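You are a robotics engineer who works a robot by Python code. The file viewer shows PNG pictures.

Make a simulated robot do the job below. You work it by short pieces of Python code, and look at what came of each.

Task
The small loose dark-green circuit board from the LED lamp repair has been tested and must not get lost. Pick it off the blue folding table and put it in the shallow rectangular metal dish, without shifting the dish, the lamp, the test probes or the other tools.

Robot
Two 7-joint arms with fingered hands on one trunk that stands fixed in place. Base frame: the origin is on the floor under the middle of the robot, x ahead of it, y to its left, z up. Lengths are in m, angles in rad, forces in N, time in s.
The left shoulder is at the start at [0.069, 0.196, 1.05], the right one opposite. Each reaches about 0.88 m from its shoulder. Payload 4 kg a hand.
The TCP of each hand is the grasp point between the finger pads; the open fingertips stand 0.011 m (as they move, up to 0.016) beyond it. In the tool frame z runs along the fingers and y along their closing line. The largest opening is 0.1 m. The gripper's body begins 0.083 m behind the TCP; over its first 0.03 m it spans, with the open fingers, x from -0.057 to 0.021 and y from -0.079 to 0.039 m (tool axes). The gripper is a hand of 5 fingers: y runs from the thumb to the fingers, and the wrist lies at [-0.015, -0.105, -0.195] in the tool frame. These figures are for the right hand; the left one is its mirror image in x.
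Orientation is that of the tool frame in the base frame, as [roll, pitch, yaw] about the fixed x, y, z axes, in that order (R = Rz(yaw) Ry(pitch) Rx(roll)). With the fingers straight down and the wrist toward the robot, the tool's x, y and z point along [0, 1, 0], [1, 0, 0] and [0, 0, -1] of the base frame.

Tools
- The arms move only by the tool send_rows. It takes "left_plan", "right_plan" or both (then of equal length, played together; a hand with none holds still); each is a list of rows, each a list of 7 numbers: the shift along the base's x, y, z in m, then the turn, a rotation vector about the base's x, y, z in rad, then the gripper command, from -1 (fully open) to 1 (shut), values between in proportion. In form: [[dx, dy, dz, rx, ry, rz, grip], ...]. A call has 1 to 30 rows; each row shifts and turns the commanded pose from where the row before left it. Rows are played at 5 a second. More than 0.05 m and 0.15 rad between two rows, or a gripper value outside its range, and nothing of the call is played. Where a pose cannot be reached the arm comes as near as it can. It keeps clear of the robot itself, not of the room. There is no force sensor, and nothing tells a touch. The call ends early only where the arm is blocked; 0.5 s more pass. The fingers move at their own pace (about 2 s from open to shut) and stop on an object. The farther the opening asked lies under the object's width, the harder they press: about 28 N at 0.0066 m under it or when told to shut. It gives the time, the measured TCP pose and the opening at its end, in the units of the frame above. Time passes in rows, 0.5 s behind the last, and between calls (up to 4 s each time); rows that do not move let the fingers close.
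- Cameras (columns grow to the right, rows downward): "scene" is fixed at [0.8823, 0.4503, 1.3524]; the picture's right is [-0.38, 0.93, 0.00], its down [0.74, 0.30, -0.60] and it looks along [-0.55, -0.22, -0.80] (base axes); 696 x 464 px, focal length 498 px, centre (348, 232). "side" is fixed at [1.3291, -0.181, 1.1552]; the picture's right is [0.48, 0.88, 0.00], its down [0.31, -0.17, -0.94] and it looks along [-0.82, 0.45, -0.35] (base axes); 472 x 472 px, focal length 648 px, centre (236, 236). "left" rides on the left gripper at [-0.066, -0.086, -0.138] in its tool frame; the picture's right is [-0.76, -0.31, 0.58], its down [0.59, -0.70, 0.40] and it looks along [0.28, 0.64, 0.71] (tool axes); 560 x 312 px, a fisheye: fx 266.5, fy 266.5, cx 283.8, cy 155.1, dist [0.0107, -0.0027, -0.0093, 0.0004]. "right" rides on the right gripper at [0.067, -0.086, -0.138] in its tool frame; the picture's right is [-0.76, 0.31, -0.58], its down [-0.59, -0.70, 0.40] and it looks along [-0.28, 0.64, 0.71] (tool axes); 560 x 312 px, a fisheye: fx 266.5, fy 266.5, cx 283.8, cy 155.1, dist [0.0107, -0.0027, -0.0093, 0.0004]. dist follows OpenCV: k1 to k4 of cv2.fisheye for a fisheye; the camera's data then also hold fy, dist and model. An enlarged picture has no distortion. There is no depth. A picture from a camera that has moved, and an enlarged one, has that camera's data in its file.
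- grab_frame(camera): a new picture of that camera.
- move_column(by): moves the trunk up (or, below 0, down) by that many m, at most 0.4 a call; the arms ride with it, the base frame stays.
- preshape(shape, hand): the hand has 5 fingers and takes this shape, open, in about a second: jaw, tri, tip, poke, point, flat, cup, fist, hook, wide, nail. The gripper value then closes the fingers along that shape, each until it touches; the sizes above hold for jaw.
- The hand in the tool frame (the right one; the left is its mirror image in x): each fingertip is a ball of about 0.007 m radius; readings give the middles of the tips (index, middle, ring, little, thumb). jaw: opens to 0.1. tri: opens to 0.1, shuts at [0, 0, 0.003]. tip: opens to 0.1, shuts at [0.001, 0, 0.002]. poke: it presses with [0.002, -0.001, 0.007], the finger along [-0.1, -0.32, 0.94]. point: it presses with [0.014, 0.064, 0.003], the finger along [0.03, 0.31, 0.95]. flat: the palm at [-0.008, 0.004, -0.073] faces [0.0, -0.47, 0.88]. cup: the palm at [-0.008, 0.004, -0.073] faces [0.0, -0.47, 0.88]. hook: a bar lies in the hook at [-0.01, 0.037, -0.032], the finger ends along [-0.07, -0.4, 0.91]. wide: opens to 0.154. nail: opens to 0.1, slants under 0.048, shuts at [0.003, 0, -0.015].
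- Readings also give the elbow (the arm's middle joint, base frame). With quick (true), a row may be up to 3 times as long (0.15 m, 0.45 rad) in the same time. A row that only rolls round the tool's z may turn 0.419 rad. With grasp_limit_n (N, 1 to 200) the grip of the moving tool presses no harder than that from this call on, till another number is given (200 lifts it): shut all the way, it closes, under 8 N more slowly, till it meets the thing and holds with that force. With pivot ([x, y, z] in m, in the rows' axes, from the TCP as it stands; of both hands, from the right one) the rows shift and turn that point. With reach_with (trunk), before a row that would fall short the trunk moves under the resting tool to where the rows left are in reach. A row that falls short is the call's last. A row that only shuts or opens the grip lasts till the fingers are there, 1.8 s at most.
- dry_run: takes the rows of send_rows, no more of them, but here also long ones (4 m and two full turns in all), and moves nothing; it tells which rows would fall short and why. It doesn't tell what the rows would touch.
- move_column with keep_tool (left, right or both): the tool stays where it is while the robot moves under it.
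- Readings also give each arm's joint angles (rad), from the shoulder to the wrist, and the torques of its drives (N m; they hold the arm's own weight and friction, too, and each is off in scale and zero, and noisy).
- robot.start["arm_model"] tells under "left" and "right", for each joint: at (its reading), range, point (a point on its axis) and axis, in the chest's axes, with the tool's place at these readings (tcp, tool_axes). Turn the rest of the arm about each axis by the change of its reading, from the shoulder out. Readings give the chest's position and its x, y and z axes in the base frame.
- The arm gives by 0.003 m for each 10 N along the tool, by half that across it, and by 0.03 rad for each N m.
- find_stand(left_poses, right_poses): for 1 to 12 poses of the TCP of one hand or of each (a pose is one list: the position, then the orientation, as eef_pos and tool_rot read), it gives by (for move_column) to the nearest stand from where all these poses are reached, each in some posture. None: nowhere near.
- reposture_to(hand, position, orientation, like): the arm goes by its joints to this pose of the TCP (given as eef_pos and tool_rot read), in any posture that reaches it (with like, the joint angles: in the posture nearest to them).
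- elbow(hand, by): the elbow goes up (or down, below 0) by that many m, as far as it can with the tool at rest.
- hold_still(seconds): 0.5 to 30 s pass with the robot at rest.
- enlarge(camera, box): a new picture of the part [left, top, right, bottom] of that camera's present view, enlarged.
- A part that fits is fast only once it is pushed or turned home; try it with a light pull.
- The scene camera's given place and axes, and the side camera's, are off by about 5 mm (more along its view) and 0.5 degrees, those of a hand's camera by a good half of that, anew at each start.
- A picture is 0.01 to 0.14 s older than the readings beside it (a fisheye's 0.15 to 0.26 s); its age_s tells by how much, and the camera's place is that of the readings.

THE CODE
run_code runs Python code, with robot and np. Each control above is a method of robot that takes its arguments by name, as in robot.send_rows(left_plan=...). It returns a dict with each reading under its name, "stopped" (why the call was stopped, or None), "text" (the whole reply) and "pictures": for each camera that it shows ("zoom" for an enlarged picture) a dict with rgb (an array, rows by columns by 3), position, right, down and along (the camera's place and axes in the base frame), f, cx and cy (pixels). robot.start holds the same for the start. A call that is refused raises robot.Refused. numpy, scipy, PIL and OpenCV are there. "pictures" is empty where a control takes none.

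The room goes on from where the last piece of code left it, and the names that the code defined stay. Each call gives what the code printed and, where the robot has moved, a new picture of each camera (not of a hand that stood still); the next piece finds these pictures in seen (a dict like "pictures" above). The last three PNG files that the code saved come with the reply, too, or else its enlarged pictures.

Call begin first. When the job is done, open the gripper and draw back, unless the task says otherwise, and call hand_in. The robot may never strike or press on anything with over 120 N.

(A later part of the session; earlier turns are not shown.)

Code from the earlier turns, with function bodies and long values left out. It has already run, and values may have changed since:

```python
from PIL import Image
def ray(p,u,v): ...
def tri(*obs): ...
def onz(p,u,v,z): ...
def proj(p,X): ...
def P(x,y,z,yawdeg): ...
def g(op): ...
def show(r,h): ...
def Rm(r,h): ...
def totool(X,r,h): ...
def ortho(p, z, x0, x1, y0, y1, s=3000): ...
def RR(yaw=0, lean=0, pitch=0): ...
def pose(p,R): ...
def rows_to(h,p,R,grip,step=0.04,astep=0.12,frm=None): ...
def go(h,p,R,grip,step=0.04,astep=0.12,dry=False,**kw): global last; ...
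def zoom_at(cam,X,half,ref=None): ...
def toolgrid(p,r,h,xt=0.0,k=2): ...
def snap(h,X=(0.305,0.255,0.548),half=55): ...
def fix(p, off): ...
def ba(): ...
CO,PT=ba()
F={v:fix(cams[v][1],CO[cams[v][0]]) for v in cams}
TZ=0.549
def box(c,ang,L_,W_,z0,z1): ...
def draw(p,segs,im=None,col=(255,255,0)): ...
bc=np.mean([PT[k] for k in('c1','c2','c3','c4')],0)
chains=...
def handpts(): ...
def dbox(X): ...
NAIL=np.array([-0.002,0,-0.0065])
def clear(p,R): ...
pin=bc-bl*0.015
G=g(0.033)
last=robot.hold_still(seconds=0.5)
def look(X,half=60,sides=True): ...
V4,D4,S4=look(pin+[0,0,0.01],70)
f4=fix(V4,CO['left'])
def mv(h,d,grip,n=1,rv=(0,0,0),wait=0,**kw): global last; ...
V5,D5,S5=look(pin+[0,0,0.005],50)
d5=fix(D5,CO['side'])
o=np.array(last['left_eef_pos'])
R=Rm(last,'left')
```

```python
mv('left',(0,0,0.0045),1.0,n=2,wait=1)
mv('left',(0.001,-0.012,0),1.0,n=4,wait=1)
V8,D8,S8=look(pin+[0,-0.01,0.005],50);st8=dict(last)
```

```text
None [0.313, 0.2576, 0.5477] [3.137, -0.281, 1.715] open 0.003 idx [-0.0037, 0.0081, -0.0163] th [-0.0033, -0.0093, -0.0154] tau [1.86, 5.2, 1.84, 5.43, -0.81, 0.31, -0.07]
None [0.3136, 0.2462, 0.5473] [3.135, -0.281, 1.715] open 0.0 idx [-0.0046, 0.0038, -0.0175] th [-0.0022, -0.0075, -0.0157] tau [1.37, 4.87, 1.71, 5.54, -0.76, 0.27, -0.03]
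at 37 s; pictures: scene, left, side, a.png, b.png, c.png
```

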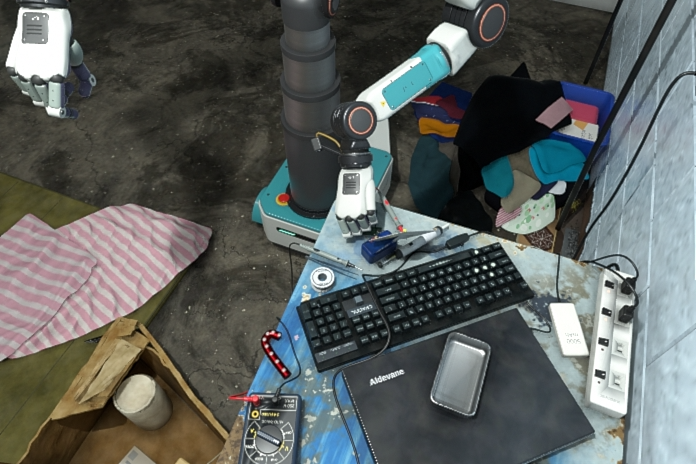

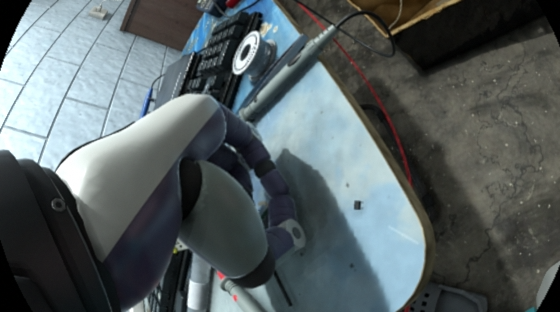

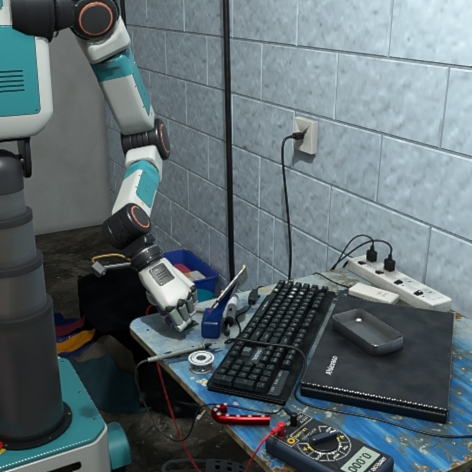

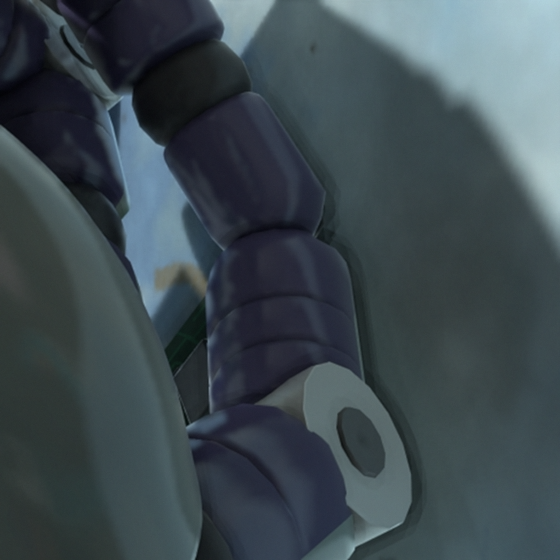

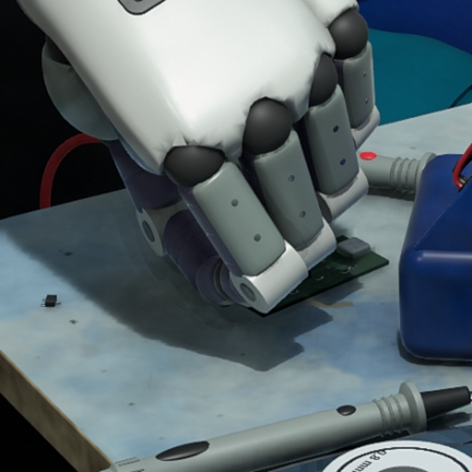

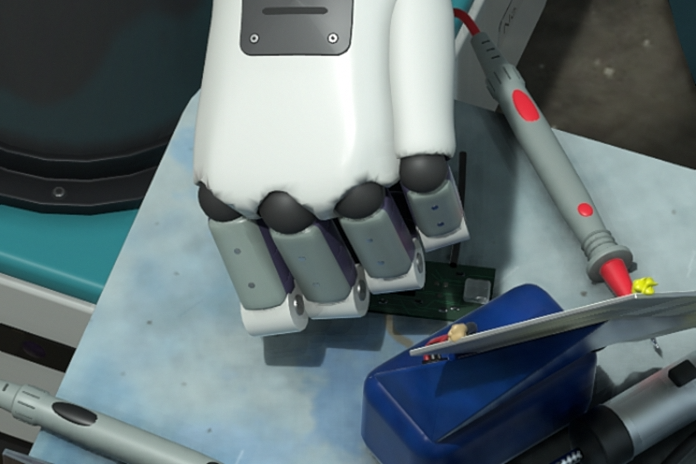

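```python
mv('left',(0,0,0.024),1.0,n=3,wait=1)
mv('left',(0,-0.005,0.01),G,n=1,wait=5)
V9,D9,S9=look(bc,60);st9=dict(last)
```

```text
None [0.3139, 0.246, 0.5723] [3.137, -0.28, 1.714] open 0.0 idx [-0.0046, 0.0038, -0.0175] th [-0.0022, -0.0075, -0.0157] tau [1.8, 4.93, 1.99, 5.55, -0.83, 0.26, -0.06]
None [0.3148, 0.24, 0.5824] [3.136, -0.282, 1.716] open 0.0333 idx [-0.0025, 0.0233, -0.0139] th [-0.0026, -0.0237, -0.015] tau [1.73, 4.61, 1.89, 5.53, -0.85, 0.33, -0.02]
at 39 s; pictures: scene, left, side, a.png, b.png, c.png
```

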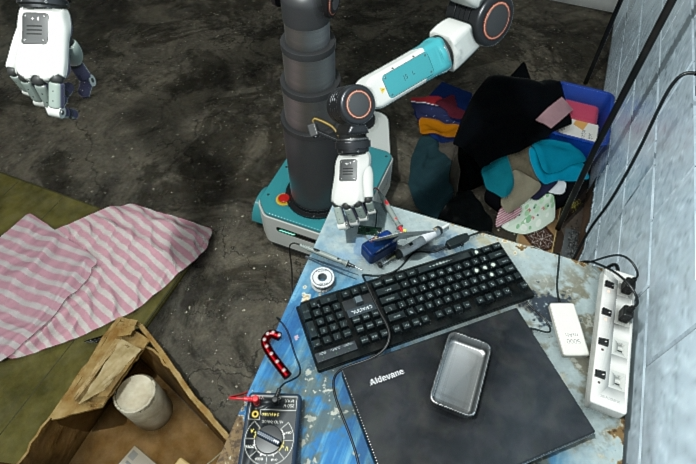

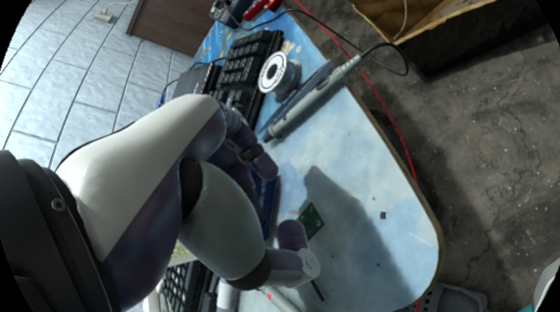

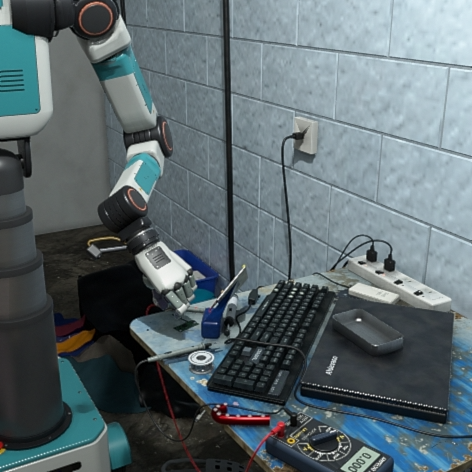

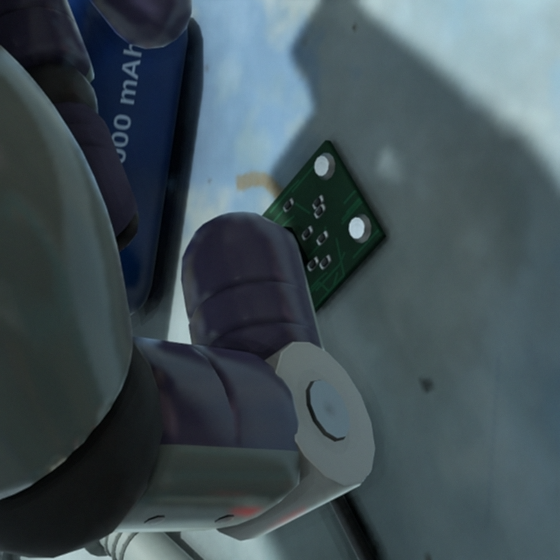

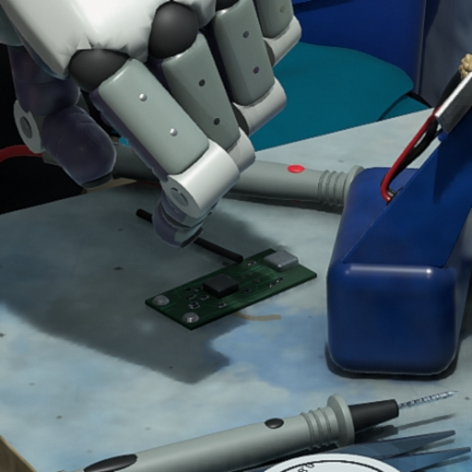

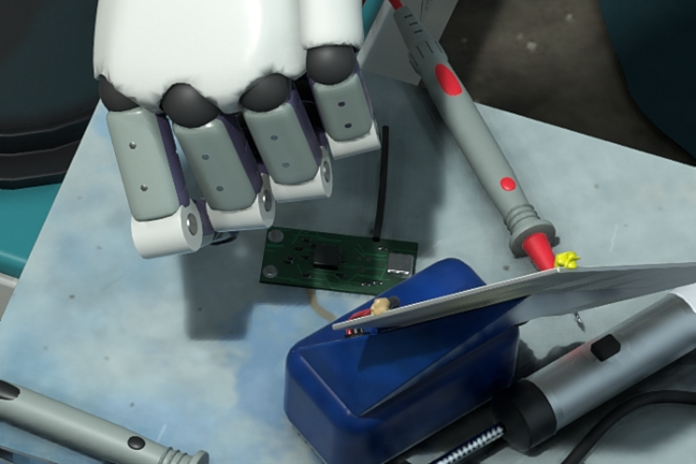

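```python
def board(p,uvs,cam='left'):
    f=fix(p,CO[cam]);return {n:onz(f,*uv,PT[n][2]) for n,uv in uvs.items()}
print(board(V9,dict(h1=(324,165),h2=(357,227),c1=(328,140),c2=(384,235))))
print(board(S9,dict(c1=(260,281),c2=(268,227),c3=(418,243),chip=(325,255),wend=(386,126)),'scene'))
print(board(D9,dict(c1=(190,328),c2=(146,300),c3=(271,249),c4=(316,274),chip=(219,284)),'side'))
go('left',(0.31,0.235,0.62),RR(-5,10),G,step=0.02)
last=robot.preshape(shape='poke',hand='left');show(last,'left')
V10,D10,S10=look(np.array([0.31,0.245,0.60]),100)
```

```text
{'h1': array([0.3216, 0.2485, 0.5517]), 'h2': array([0.3081, 0.2451, 0.5522]), 'c1': array([0.3264, 0.2475, 0.5496]), 'c2': array([0.3053, 0.2417, 0.5501])}
{'c1': array([0.3261, 0.2469, 0.5496]), 'c2': array([0.3057, 0.2416, 0.5501]), 'c3': array([0.2939, 0.2878, 0.5503]), 'chip': array([0.3115, 0.263 , 0.5532]), 'wend': array([0.2531, 0.2621, 0.5503])}
{'c1': array([0.3255, 0.247 , 0.5496]), 'c2': array([0.305 , 0.2422, 0.5501]), 'c3': array([0.2943, 0.2875, 0.5503]), 'c4': array([0.3146, 0.2927, 0.5502]), 'chip': array([0.3116, 0.2627, 0.5532])}
None t 41.0 left [0.3099, 0.2374, 0.6185] [-3.141, -0.172, 1.483] open 0.0333 tips [[-0.0025, 0.0233, -0.0139], [0.0078, -0.0123, -0.0316], [0.025, -0.016, -0.0413], [0.0339, -0.0163, -0.048], [-0.0026, -0.0237, -0.015]] q [-0.382, 0.698, -0.37, 2.203, -0.162, -1.021, 0.691] tau [1.91, 7.08, 2.82, 5.24, -0.54, 0.47, -0.08] elbow [-0.0496, 0.408, 0.8814]
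None t 42.6 left [0.3098, 0.2374, 0.6185] [-3.141, -0.172, 1.485] open 0.0 tips [[-0.0025, 0.0086, 0.0017], [0.0091, -0.0088, -0.0259], [0.0238, -0.0145, -0.036], [0.0354, -0.0131, -0.0402], [-0.0118, 0.0015, -0.0347]] q [-0.382, 0.698, -0.37, 2.203, -0.162, -1.021, 0.691] tau [1.61, 6.93, 2.86, 5.45, -0.6, 0.34, -0.06] elbow [-0.0496, 0.408, 0.8814]
at 43 s; pictures: scene, left, side, a.png, b.png, c.png
```

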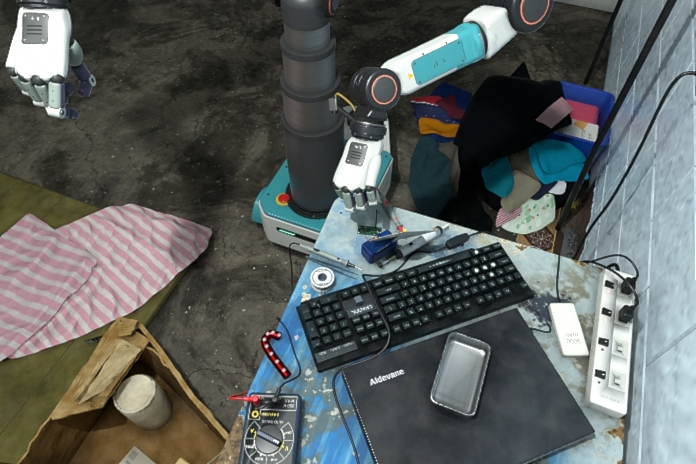

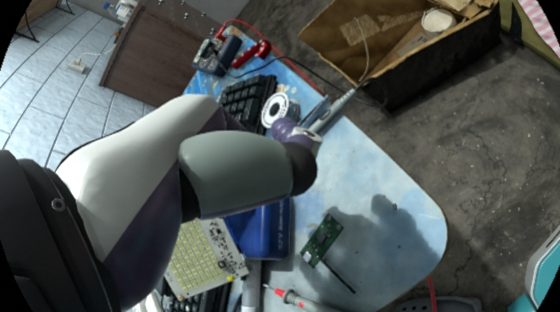

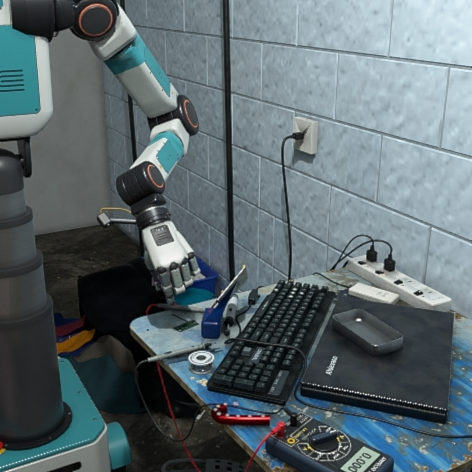

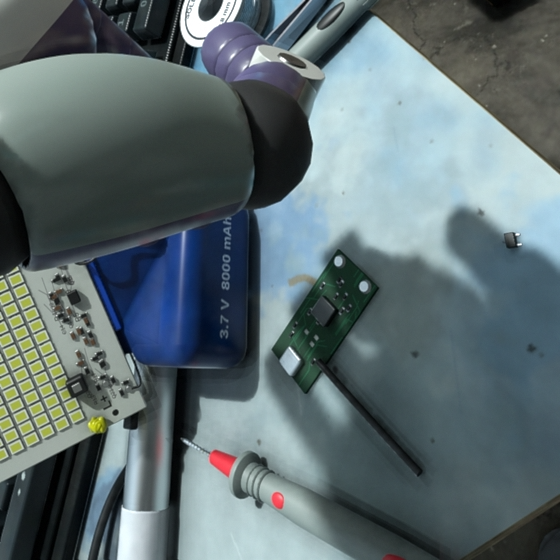

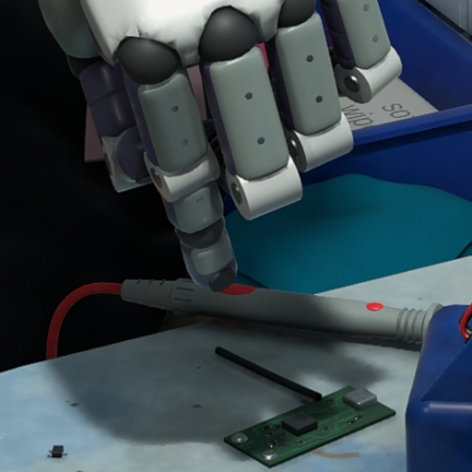

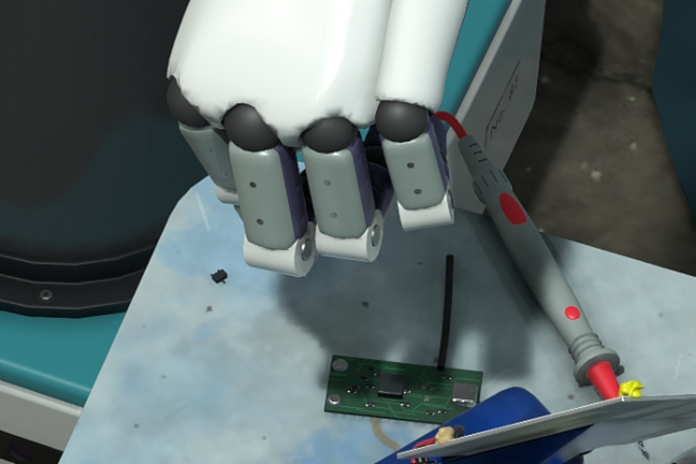

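```python
mv('left',(0,0,0),1.0,wait=2);print(last['left_fingertips'])
tip=np.array(last['left_fingertips'][0])
nailchains=chains
chains={'index':([tuple(tip),(-.004,.02,-.04),(-.008,.03,-.076)],[.0075,.009,.009]),
'middle':([(.009,-.009,-.026),(.011,.032,-.031),(.011,.03,-.078)],[.0075,.009,.009]),
'ring':([(.024,-.0145,-.036),(.028,.026,-.04),(.03,.026,-.08)],[.0075,.009,.009]),
'little':([(.035,-.013,-.04),(.045,.018,-.048),(.048,.015,-.085),(.046,-.03,-.12)],[.0075,.009,.01,.013])}
HP=handpts()
R2=RR(-5,12);spot=np.array([0.3135,0.254,0.5505+0.0075]);p2=spot-R2@tip;print(p2,clear(p2,R2))
go('left',p2+[0,0,0.012],R2,1.0,step=0.012)
mv('left',(0,0,0),1.0,wait=1)
print('tip',np.array(last['left_eef_pos'])+Rm(last,'left')@np.array(last['left_fingertips'][0]))
V11,D11,S11=look(spot,60)
```

```text
None [0.31, 0.2374, 0.618] [-3.141, -0.172, 1.483] open 0.0 idx [-0.0017, 0.0006, -0.0001] th [-0.0059, -0.0032, -0.0393] tau [1.68, 6.39, 3.17, 5.26, -0.67, 0.43, -0.02]
[[-0.0017, 0.0006, -0.0001], [0.0095, -0.0111, -0.0313], [0.0238, -0.016, -0.0405], [0.0349, -0.016, -0.0473], [-0.0059, -0.0032, -0.0393]]
[0.313  0.2557 0.5583] {'index': 35.2, 'middle': 16.5, 'ring': 16.8, 'little': 23.6}
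None t 44.8 left [0.3141, 0.2538, 0.5716] [-3.137, -0.207, 1.483] open 0.0 tips [[-0.0017, 0.0006, -0.0001], [0.0095, -0.0111, -0.0313], [0.0238, -0.016, -0.0405], [0.0349, -0.016, -0.0473], [-0.0059, -0.0032, -0.0393]] q [-0.363, 0.654, -0.386, 2.032, -0.229, -0.901, 0.696] tau [0.93, 6.77, 2.91, 5.4, -0.7, 0.42, -0.03] elbow [-0.0517, 0.3962, 0.8712]
None [0.314, 0.2541, 0.5718] [-3.137, -0.207, 1.483] open 0.0 idx [-0.0017, 0.0006, -0.0001] th [-0.0059, -0.0032, -0.0393] tau [1.24, 7.13, 2.62, 5.48, -0.59, 0.38, -0.01]
tip [0.3145 0.2524 0.5715]
at 45 s; pictures: scene, left, side, a.png, b.png, c.png
```

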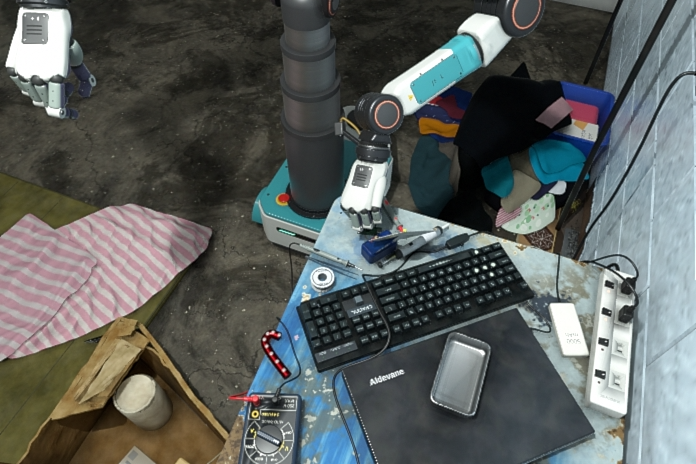

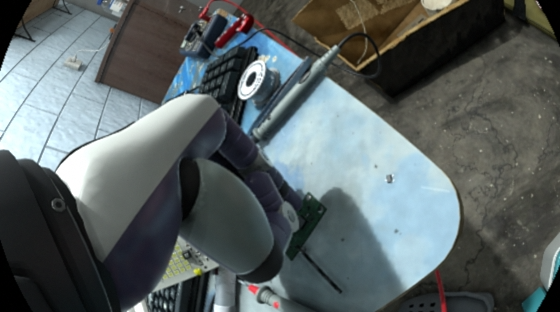

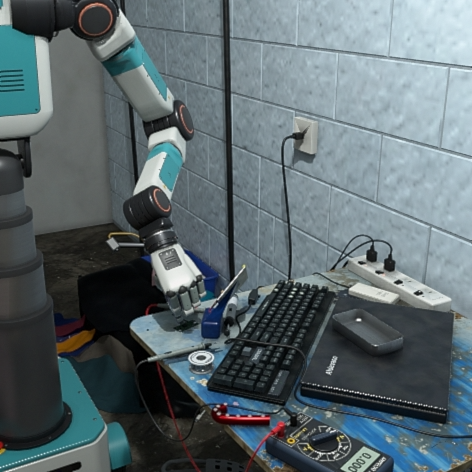

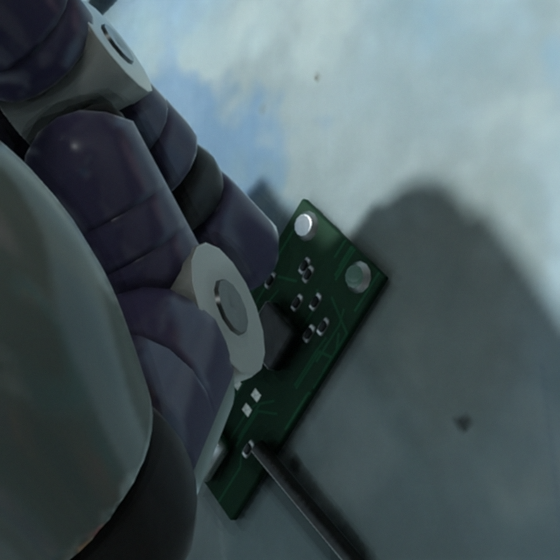

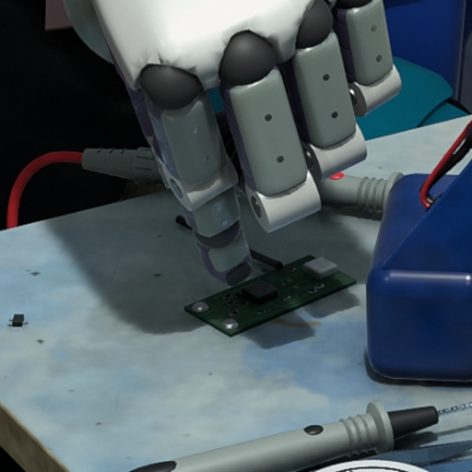

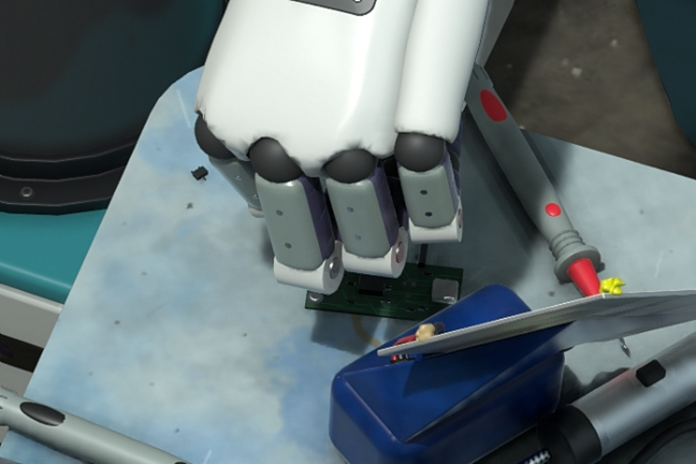

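```python
mv('left',(-0.0008,0.001,-0.008),1.0,n=2,wait=1)
for i in range(7):
    mv('left',(0,0,-0.0012),1.0,wait=1)
    if last['left_joint torques'][3]<4.6: break
V12,D12,S12=look(spot,50)
```

```text
None [0.3119, 0.2546, 0.5636] [-3.137, -0.209, 1.483] open 0.0 idx [-0.0017, 0.0006, -0.0001] th [-0.0059, -0.0032, -0.0393] tau [1.36, 6.3, 2.98, 5.54, -0.58, 0.46, -0.03]
None [0.3119, 0.2545, 0.5637] [-3.137, -0.207, 1.483] open 0.0 idx [-0.0017, 0.0006, -0.0001] th [-0.0059, -0.0032, -0.0393] tau [1.58, 6.47, 2.71, 5.42, -0.61, 0.36, -0.03]
None [0.3126, 0.2556, 0.5611] [-3.137, -0.207, 1.483] open 0.0 idx [-0.0017, 0.0006, -0.0001] th [-0.0059, -0.0032, -0.0393] tau [2.15, 6.47, 2.76, 5.17, -0.64, 0.41, -0.05]
None [0.3128, 0.2556, 0.5606] [-3.137, -0.207, 1.483] open 0.0 idx [-0.0017, 0.0006, -0.0001] th [-0.0059, -0.0032, -0.0393] tau [2.02, 6.27, 2.65, 4.87, -0.59, 0.45, -0.03]
None [0.3128, 0.2558, 0.5607] [-3.139, -0.206, 1.483] open 0.0 idx [-0.0017, 0.0006, -0.0001] th [-0.0059, -0.0032, -0.0393] tau [0.23, 7.4, 2.72, 4.42, -0.45, 0.11, -0.06]
at 48 s; pictures: scene, left, side, a.png, b.png, c.png
```

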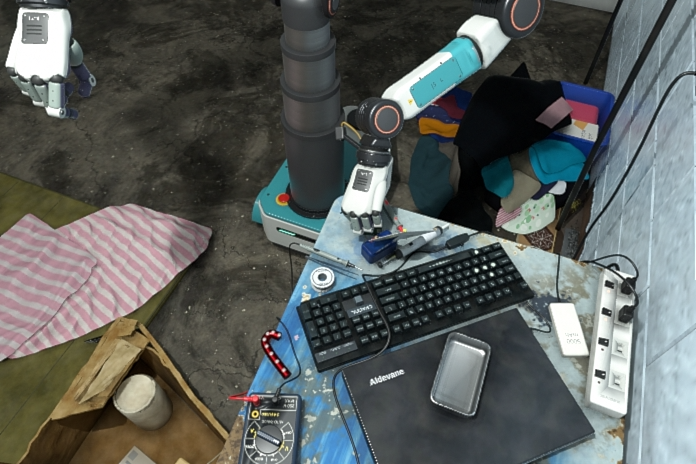

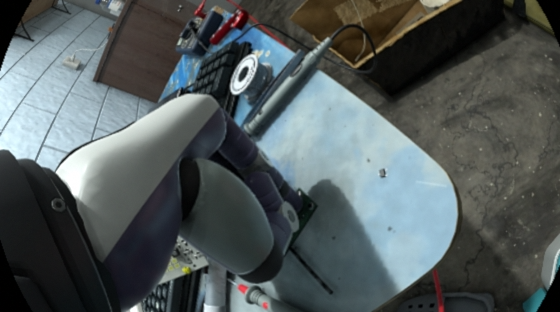

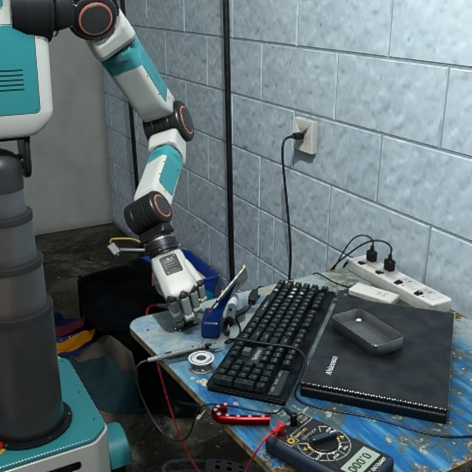

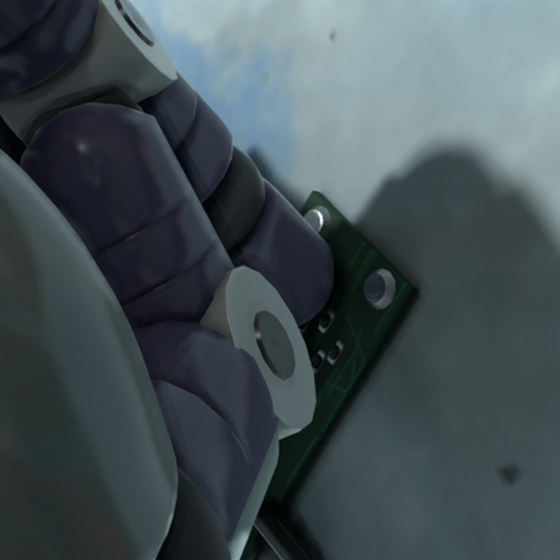

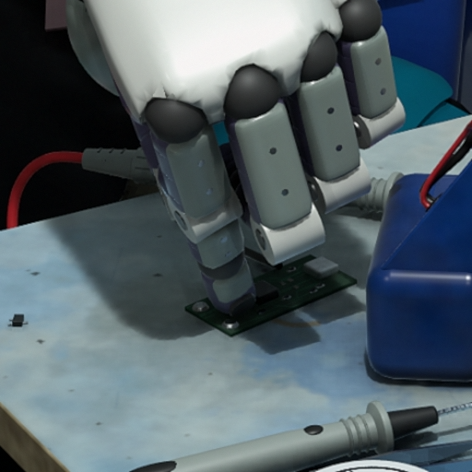

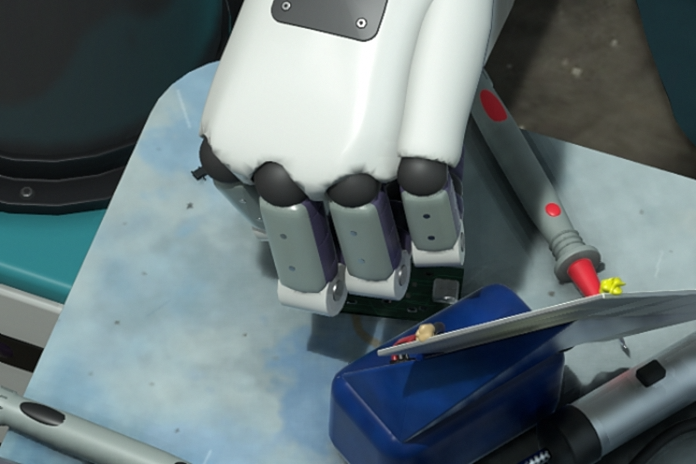

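```python
mv('left',(0,-0.012,0),1.0,n=6,wait=1)
V13,D13,S13=look(spot+[0,-0.01,0],60)
```

```text
None [0.3136, 0.2436, 0.5592] [-3.139, -0.207, 1.483] open 0.0 idx [-0.0017, 0.0006, -0.0001] th [-0.0059, -0.0032, -0.0393] tau [0.99, 5.74, 1.86, 4.47, -0.35, 0.19, -0.09]
at 50 s; pictures: scene, left, side, a.png, b.png, c.png
```

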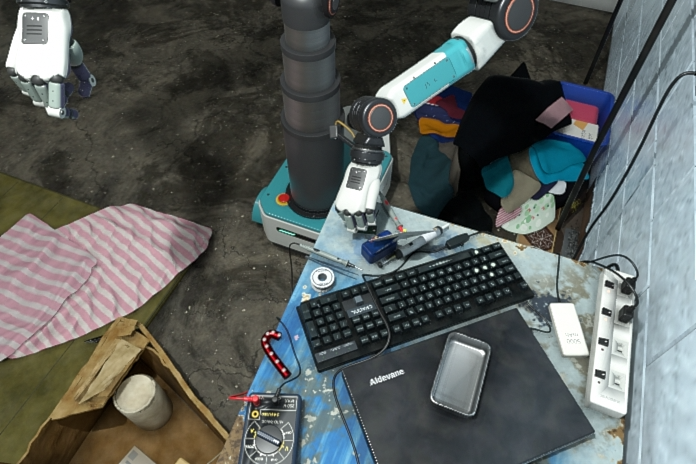

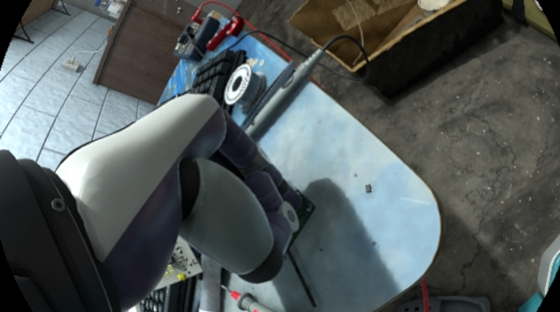

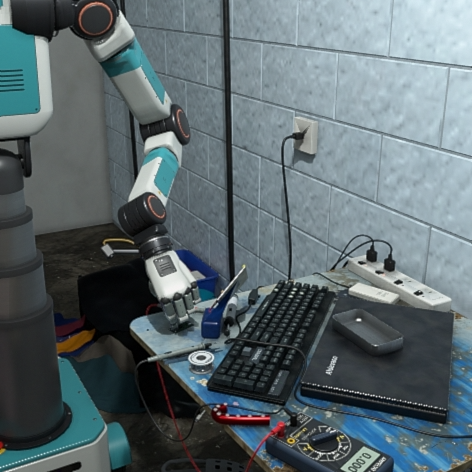

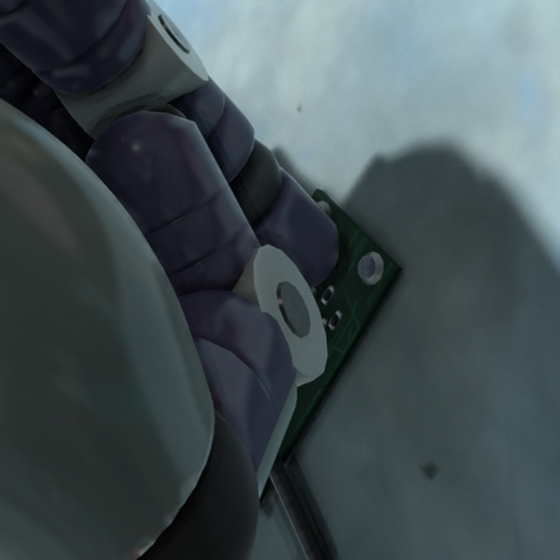

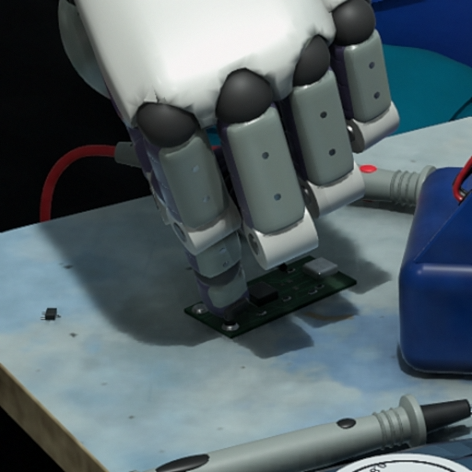

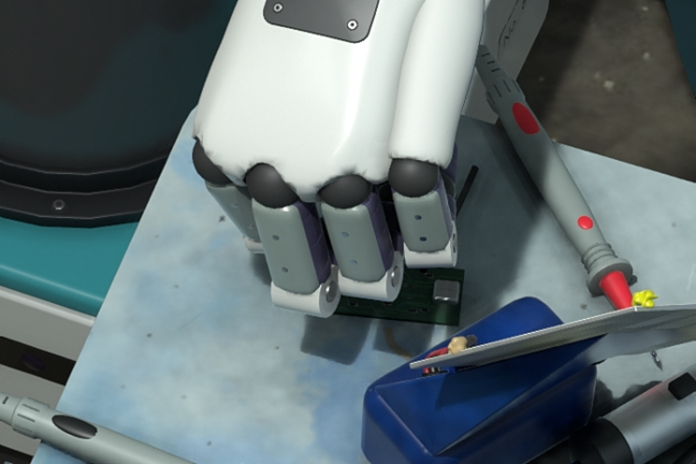

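```python
mv('left',(0.002,-0.022,0),1.0,n=10,rv=(0,0,np.radians(-14)),wait=1)
mv('left',(0,0,0.008),1.0,n=2)
mv('left',(0,0.01,0.05),1.0,n=3,wait=1)
V14,D14,S14=look(np.array([0.305,0.233,0.55]),70)
```

```text
None [0.3135, 0.2217, 0.5602] [-3.138, -0.21, 1.239] open 0.0 idx [-0.0031, 0.0029, 0.0009] th [-0.0059, -0.0032, -0.0393] tau [1.85, 7.41, 2.14, 4.06, -0.33, 0.34, -0.11]
None [0.3138, 0.2221, 0.5671] [-3.136, -0.208, 1.241] open 0.0 idx [-0.0033, 0.0024, -0.0003] th [-0.0059, -0.0032, -0.0393] tau [1.87, 7.28, 2.91, 5.13, -0.49, 0.33, -0.06]
None [0.3137, 0.2305, 0.6174] [-3.138, -0.21, 1.241] open 0.0 idx [-0.0033, 0.0024, -0.0003] th [-0.0059, -0.0032, -0.0393] tau [2.72, 7.34, 3.04, 5.29, -0.59, 0.42, -0.05]
at 54 s; pictures: scene, left, side, a.png, b.png, c.png
```

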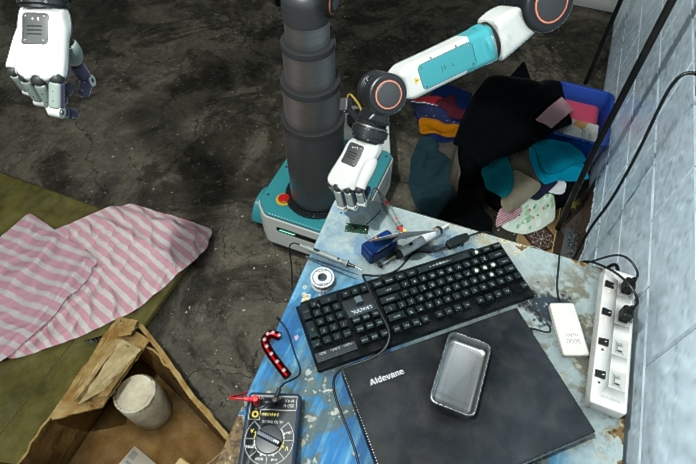

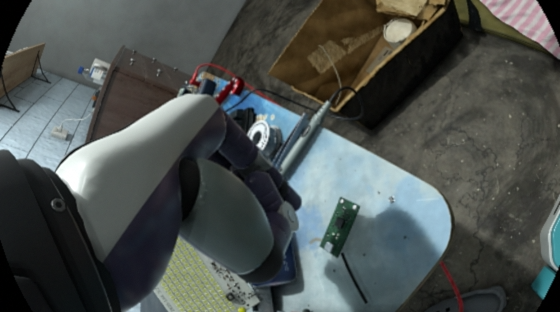

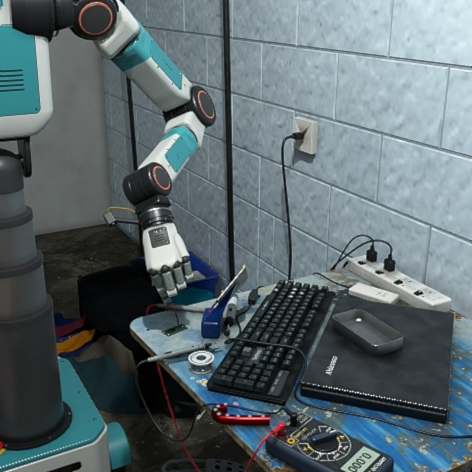

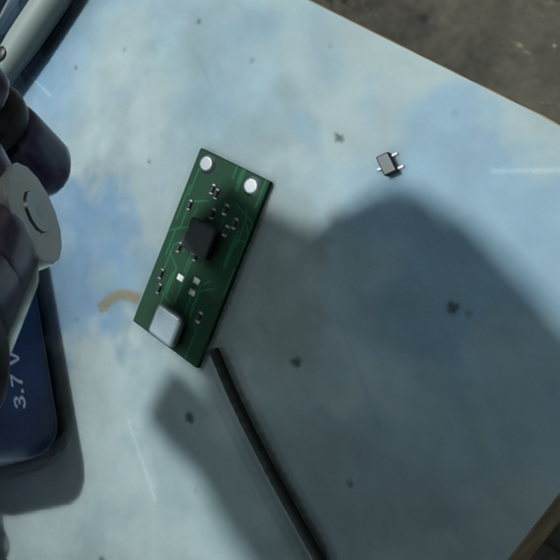

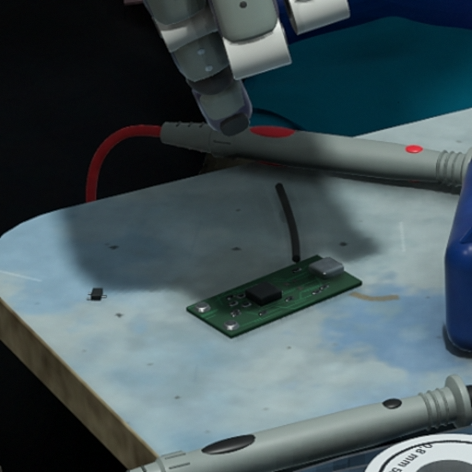

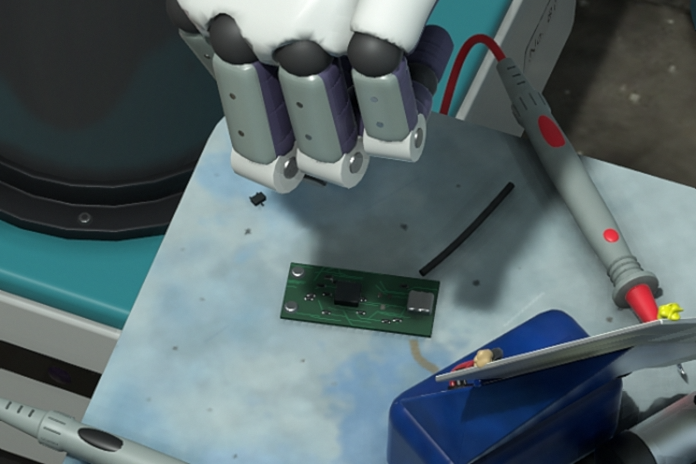

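```python
b1=board(V14,dict(c1=(202,149),c2=(272,182),c3=(198,365),c4=(134,321),h1=(206,163),h2=(250,186),wroot=(216,350)));print(b1)
b2=board(S14,dict(c1=(280,317),c2=(291,263),c3=(440,281),c4=(431,336),wroot=(421,274),wend=(513,184)),'scene');print(b2)
b3=board(D14,dict(c1=(231,336),c2=(186,307),c3=(316,255),c4=(361,282),wroot=(297,261),wend=(279,185)),'side');print(b3)
ang=lambda v:np.degrees(np.arctan2(v[1],v[0]))
print('wire before',ang(PT['wroot']-PT['wend']),'now',ang(b2['wroot']-b2['wend']),ang(b3['wroot']-b3['wend']))
bc=np.mean([b1[k] for k in('c1','c2','c3','c4')],0);bl=(b1['c3']+b1['c4']-b1['c1']-b1['c2']);bl[2]=0;bl/=np.linalg.norm(bl);byaw=ang(bl)-90;print(bc,byaw)
chains=nailchains;HP=handpts()
R3=RR(byaw,0);pin=bc.copy();pin[2]=TZ;print(clear(pin-R3@NAIL,R3))
Zw=zoom_at('left',np.array([0.28,0.26,0.55]),45)
Image.fromarray(Zw['rgb']).save('a.png')
Image.fromarray(np.hstack([ortho(F['V1'],0.55,0.23,0.34,0.2,0.32,5000),ortho(fix(Zw,CO['left']),0.55,0.23,0.34,0.2,0.32,5000)])).save('b.png')
```

```text
{'c1': array([0.3305, 0.222 , 0.5496]), 'c2': array([0.309 , 0.2167, 0.5501]), 'c3': array([0.2984, 0.2628, 0.5503]), 'c4': array([0.3193, 0.2685, 0.5502]), 'h1': array([0.3259, 0.2235, 0.5517]), 'h2': array([0.3119, 0.2204, 0.5522]), 'wroot': array([0.2962, 0.2561, 0.5517])}
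{'c1': array([0.3303, 0.2206, 0.5496]), 'c2': array([0.3095, 0.2158, 0.5501]), 'c3': array([0.2986, 0.2622, 0.5503]), 'c4': array([0.3198, 0.2672, 0.5502]), 'wroot': array([0.2992, 0.256 , 0.5517]), 'wend': array([0.2527, 0.2702, 0.5503])}
{'c1': array([0.3297, 0.2211, 0.5496]), 'c2': array([0.3088, 0.216 , 0.5501]), 'c3': array([0.2984, 0.2617, 0.5503]), 'c4': array([0.3196, 0.2667, 0.5502]), 'wroot': array([0.3015, 0.2543, 0.5517]), 'wend': array([0.2522, 0.2701, 0.5503])}
wire before 18.318561774682255 now -16.97454915451766 -17.745288738548407
[0.3143 0.2425 0.55  ] 13.21869232136926
{'thumb': 61.9, 'index': 8.4, 'middle': 14.3, 'ring': 7.0, 'little': 5.7}
at 54 s; pictures: a.png, b.png
```

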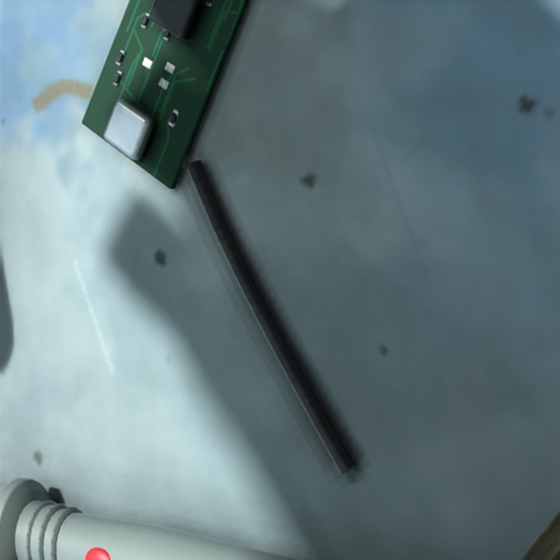

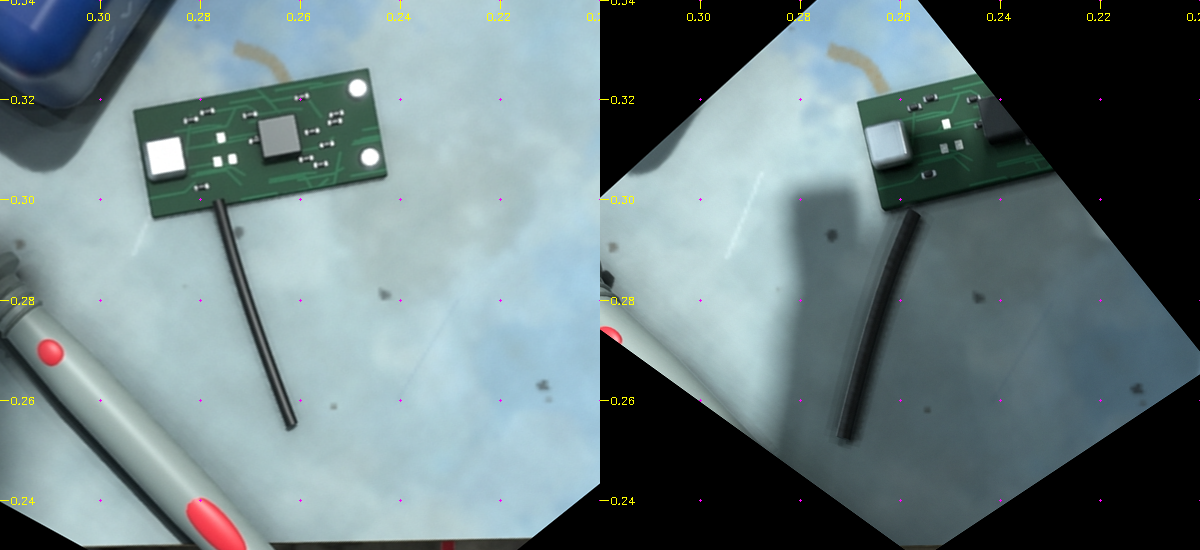

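```python
bc=np.mean([b[k] for k in('c1','c2','c3','c4') for b in (b1,b2,b3)],0);bc[1]+=0.0005
pin=bc-bl*0.0015;pin[2]=TZ+0.0015;p3=pin-R3@NAIL;print(p3,clear(p3,R3))
go('left',p3+[0,-0.012,0.075],R3,1.0,step=0.02)
last=robot.preshape(shape='nail',hand='left')
mv('left',(0,0,0),G)
go('left',p3+[0,-0.002,0.04],R3,G,step=0.015)
go('left',p3+[0,0,0.014],R3,G,step=0.01)
mv('left',(0,0,0),G,wait=1)
V15,D15,S15=look(pin+[0,0,0.005],55)
```

```text
[0.3142 0.2428 0.544 ] {'thumb': 63.1, 'index': 10.1, 'middle': 15.5, 'ring': 8.4, 'little': 7.6}
None t 55.9 left [0.3151, 0.2311, 0.6191] [3.14, -0.002, 1.797] open 0.0 tips [[-0.0033, 0.0024, -0.0003], [0.0095, -0.0111, -0.0313], [0.0238, -0.016, -0.0405], [0.0349, -0.016, -0.0473], [-0.0059, -0.0032, -0.0393]] q [-0.408, 0.564, -0.283, 2.194, -0.175, -1.07, 0.895] tau [1.68, 5.84, 1.91, 5.77, -0.73, 0.48, -0.09] elbow [-0.0674, 0.3722, 0.8594]
None [0.3151, 0.231, 0.6191] [3.14, -0.004, 1.795] open 0.0327 idx [-0.0016, 0.0235, -0.0137] th [-0.0018, -0.0238, -0.0148] tau [1.08, 5.5, 2.3, 5.8, -0.66, 0.43, -0.03]
None t 60.1 left [0.3142, 0.241, 0.5853] [3.139, 0.005, 1.805] open 0.0325 tips [[-0.0018, 0.024, -0.0123], [0.0091, -0.0119, -0.0326], [0.0231, -0.0158, -0.041], [0.0345, -0.0146, -0.0492], [-0.0018, -0.0238, -0.0148]] q [-0.41, 0.557, -0.284, 2.082, -0.194, -0.958, 0.929] tau [0.84, 5.16, 2.54, 5.64, -0.75, 0.37, -0.01] elbow [-0.0707, 0.3703, 0.858]
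None t 61.1 left [0.3124, 0.2425, 0.5573] [3.139, 0.003, 1.805] open 0.0325 tips [[-0.0018, 0.024, -0.0123], [0.0091, -0.0119, -0.0326], [0.0231, -0.0158, -0.041], [0.0345, -0.0146, -0.0492], [-0.0018, -0.0238, -0.0148]] q [-0.394, 0.525, -0.297, 1.984, -0.223, -0.883, 0.935] tau [0.87, 5.45, 2.24, 5.77, -0.66, 0.46, -0.03] elbow [-0.0666, 0.3608, 0.8515]
None [0.3126, 0.2425, 0.5576] [3.139, 0.005, 1.805] open 0.0325 idx [-0.0018, 0.024, -0.0123] th [-0.0018, -0.0238, -0.0148] tau [0.67, 6.08, 2.49, 5.61, -0.58, 0.4, -0.01]
at 62 s; pictures: scene, left, side, a.png, b.png, c.png
```

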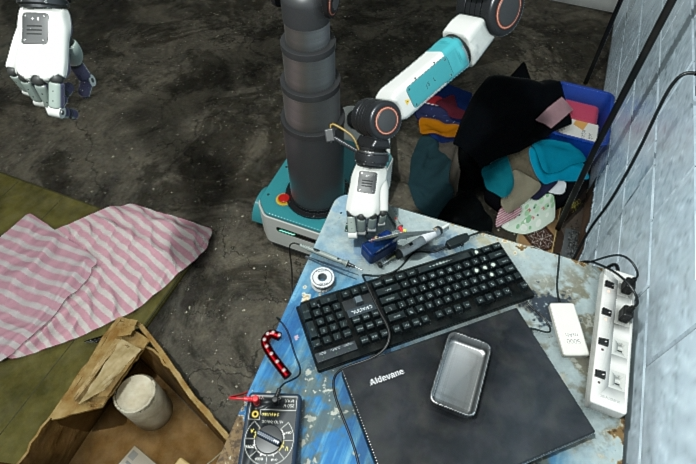

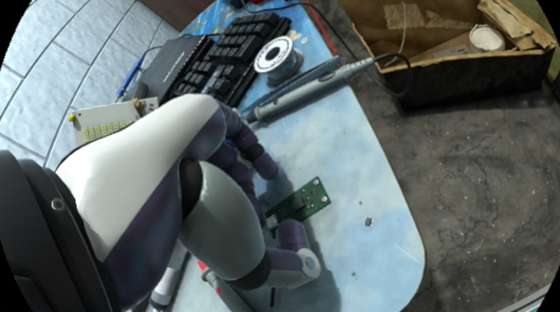

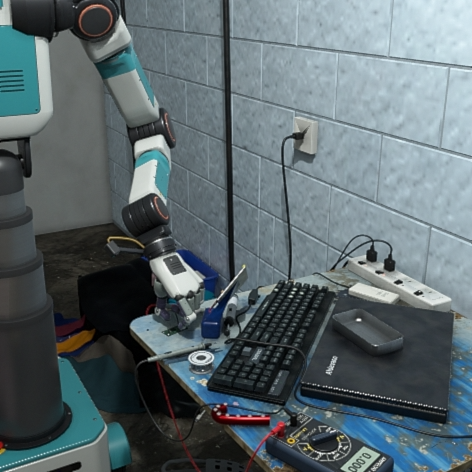

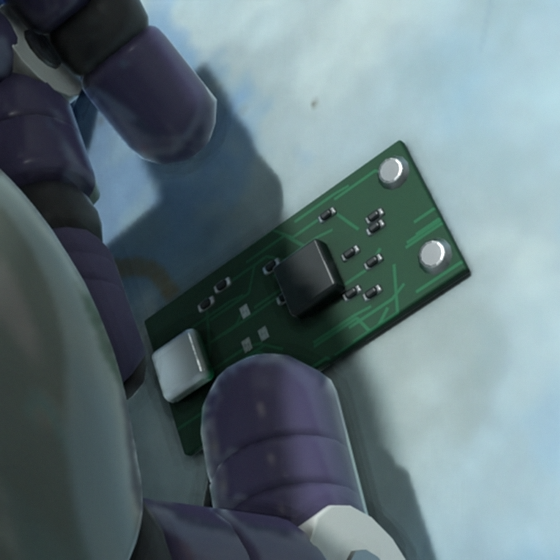

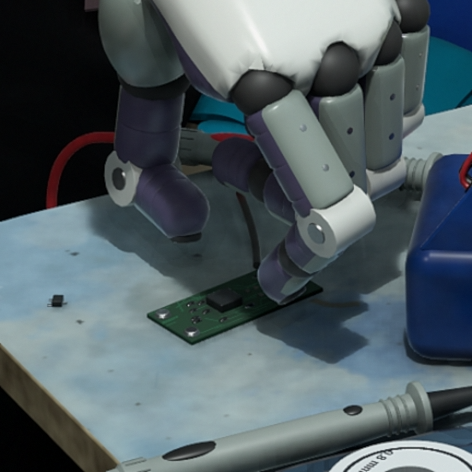

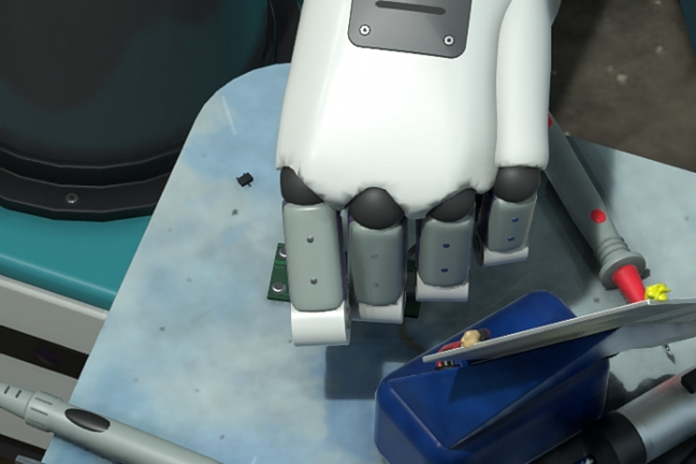

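```python
b4=board(V15,dict(c1=(402,140),c2=(469,270),c3=(187,453),c4=(145,321)));c=np.mean(list(b4.values()),0)
print(b4,c,totool(c,last,'left'), ang(b4['c3']+b4['c4']-b4['c1']-b4['c2'])-90)
R=Rm(last,'left');t=totool(c,last,'left');d=R@np.array([t[0]+0.0035,t[1],0]);d[2]=-0.007;print(d)
mv('left',d,G,n=2,rv=R[:,0]*np.radians(-1.5),wait=1)
for i in range(9):
    mv('left',(0,0,-0.0015),G,wait=1)
    if last['left_joint torques'][3]<3.9: break
V16,D16,S16=look(pin+[0,0,0.005],50)
```

```text
{'c1': array([0.3304, 0.2218, 0.5496]), 'c2': array([0.3088, 0.2165, 0.5501]), 'c3': array([0.298 , 0.2629, 0.5503]), 'c4': array([0.3191, 0.2682, 0.5502])} [0.3141 0.2423 0.55  ] [-0.0005  0.0014  0.0076] 13.374532822726735
[ 0.0006  0.0033 -0.007 ]
None [0.3137, 0.2476, 0.5494] [3.118, 0.003, 1.799] open 0.0325 idx [-0.0018, 0.024, -0.0123] th [-0.0018, -0.0238, -0.0148] tau [1.32, 5.08, 1.96, 5.34, -0.54, 0.36, -0.11]
None [0.3136, 0.2467, 0.548] [3.118, 0.003, 1.798] open 0.0325 idx [-0.0018, 0.024, -0.0123] th [-0.0018, -0.0238, -0.0148] tau [1.12, 5.28, 2.1, 5.6, -0.66, 0.47, -0.02]
None [0.3145, 0.2467, 0.548] [3.118, 0.003, 1.798] open 0.0325 idx [-0.0018, 0.024, -0.0123] th [-0.0018, -0.0238, -0.0148] tau [1.16, 5.1, 2.32, 5.58, -0.58, 0.42, -0.07]
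None [0.315, 0.2465, 0.5465] [3.118, 0.0, 1.799] open 0.0325 idx [-0.0018, 0.024, -0.0123] th [-0.0018, -0.0238, -0.0148] tau [1.29, 6.03, 2.31, 5.28, -0.45, 0.45, -0.11]
None [0.3151, 0.2469, 0.5436] [3.113, -0.001, 1.799] open 0.033 idx [-0.0017, 0.0228, -0.0134] th [-0.0018, -0.0238, -0.0148] tau [0.39, 5.26, 2.08, 4.59, -0.57, 0.34, -0.04]
None [0.3149, 0.2467, 0.5432] [3.113, 0.001, 1.799] open 0.0331 idx [-0.0017, 0.0237, -0.0142] th [-0.0018, -0.0238, -0.0148] tau [-0.68, 5.08, 0.94, 3.93, 0.08, 0.28, -0.06]
None [0.315, 0.2467, 0.5431] [3.111, 0.001, 1.799] open 0.0333 idx [-0.0017, 0.0237, -0.0142] th [-0.0018, -0.0238, -0.0148] tau [-0.53, 5.02, 0.37, 2.3, 0.31, 0.07, -0.14]
at 67 s; pictures: scene, left, side, a.png, b.png, c.png
```

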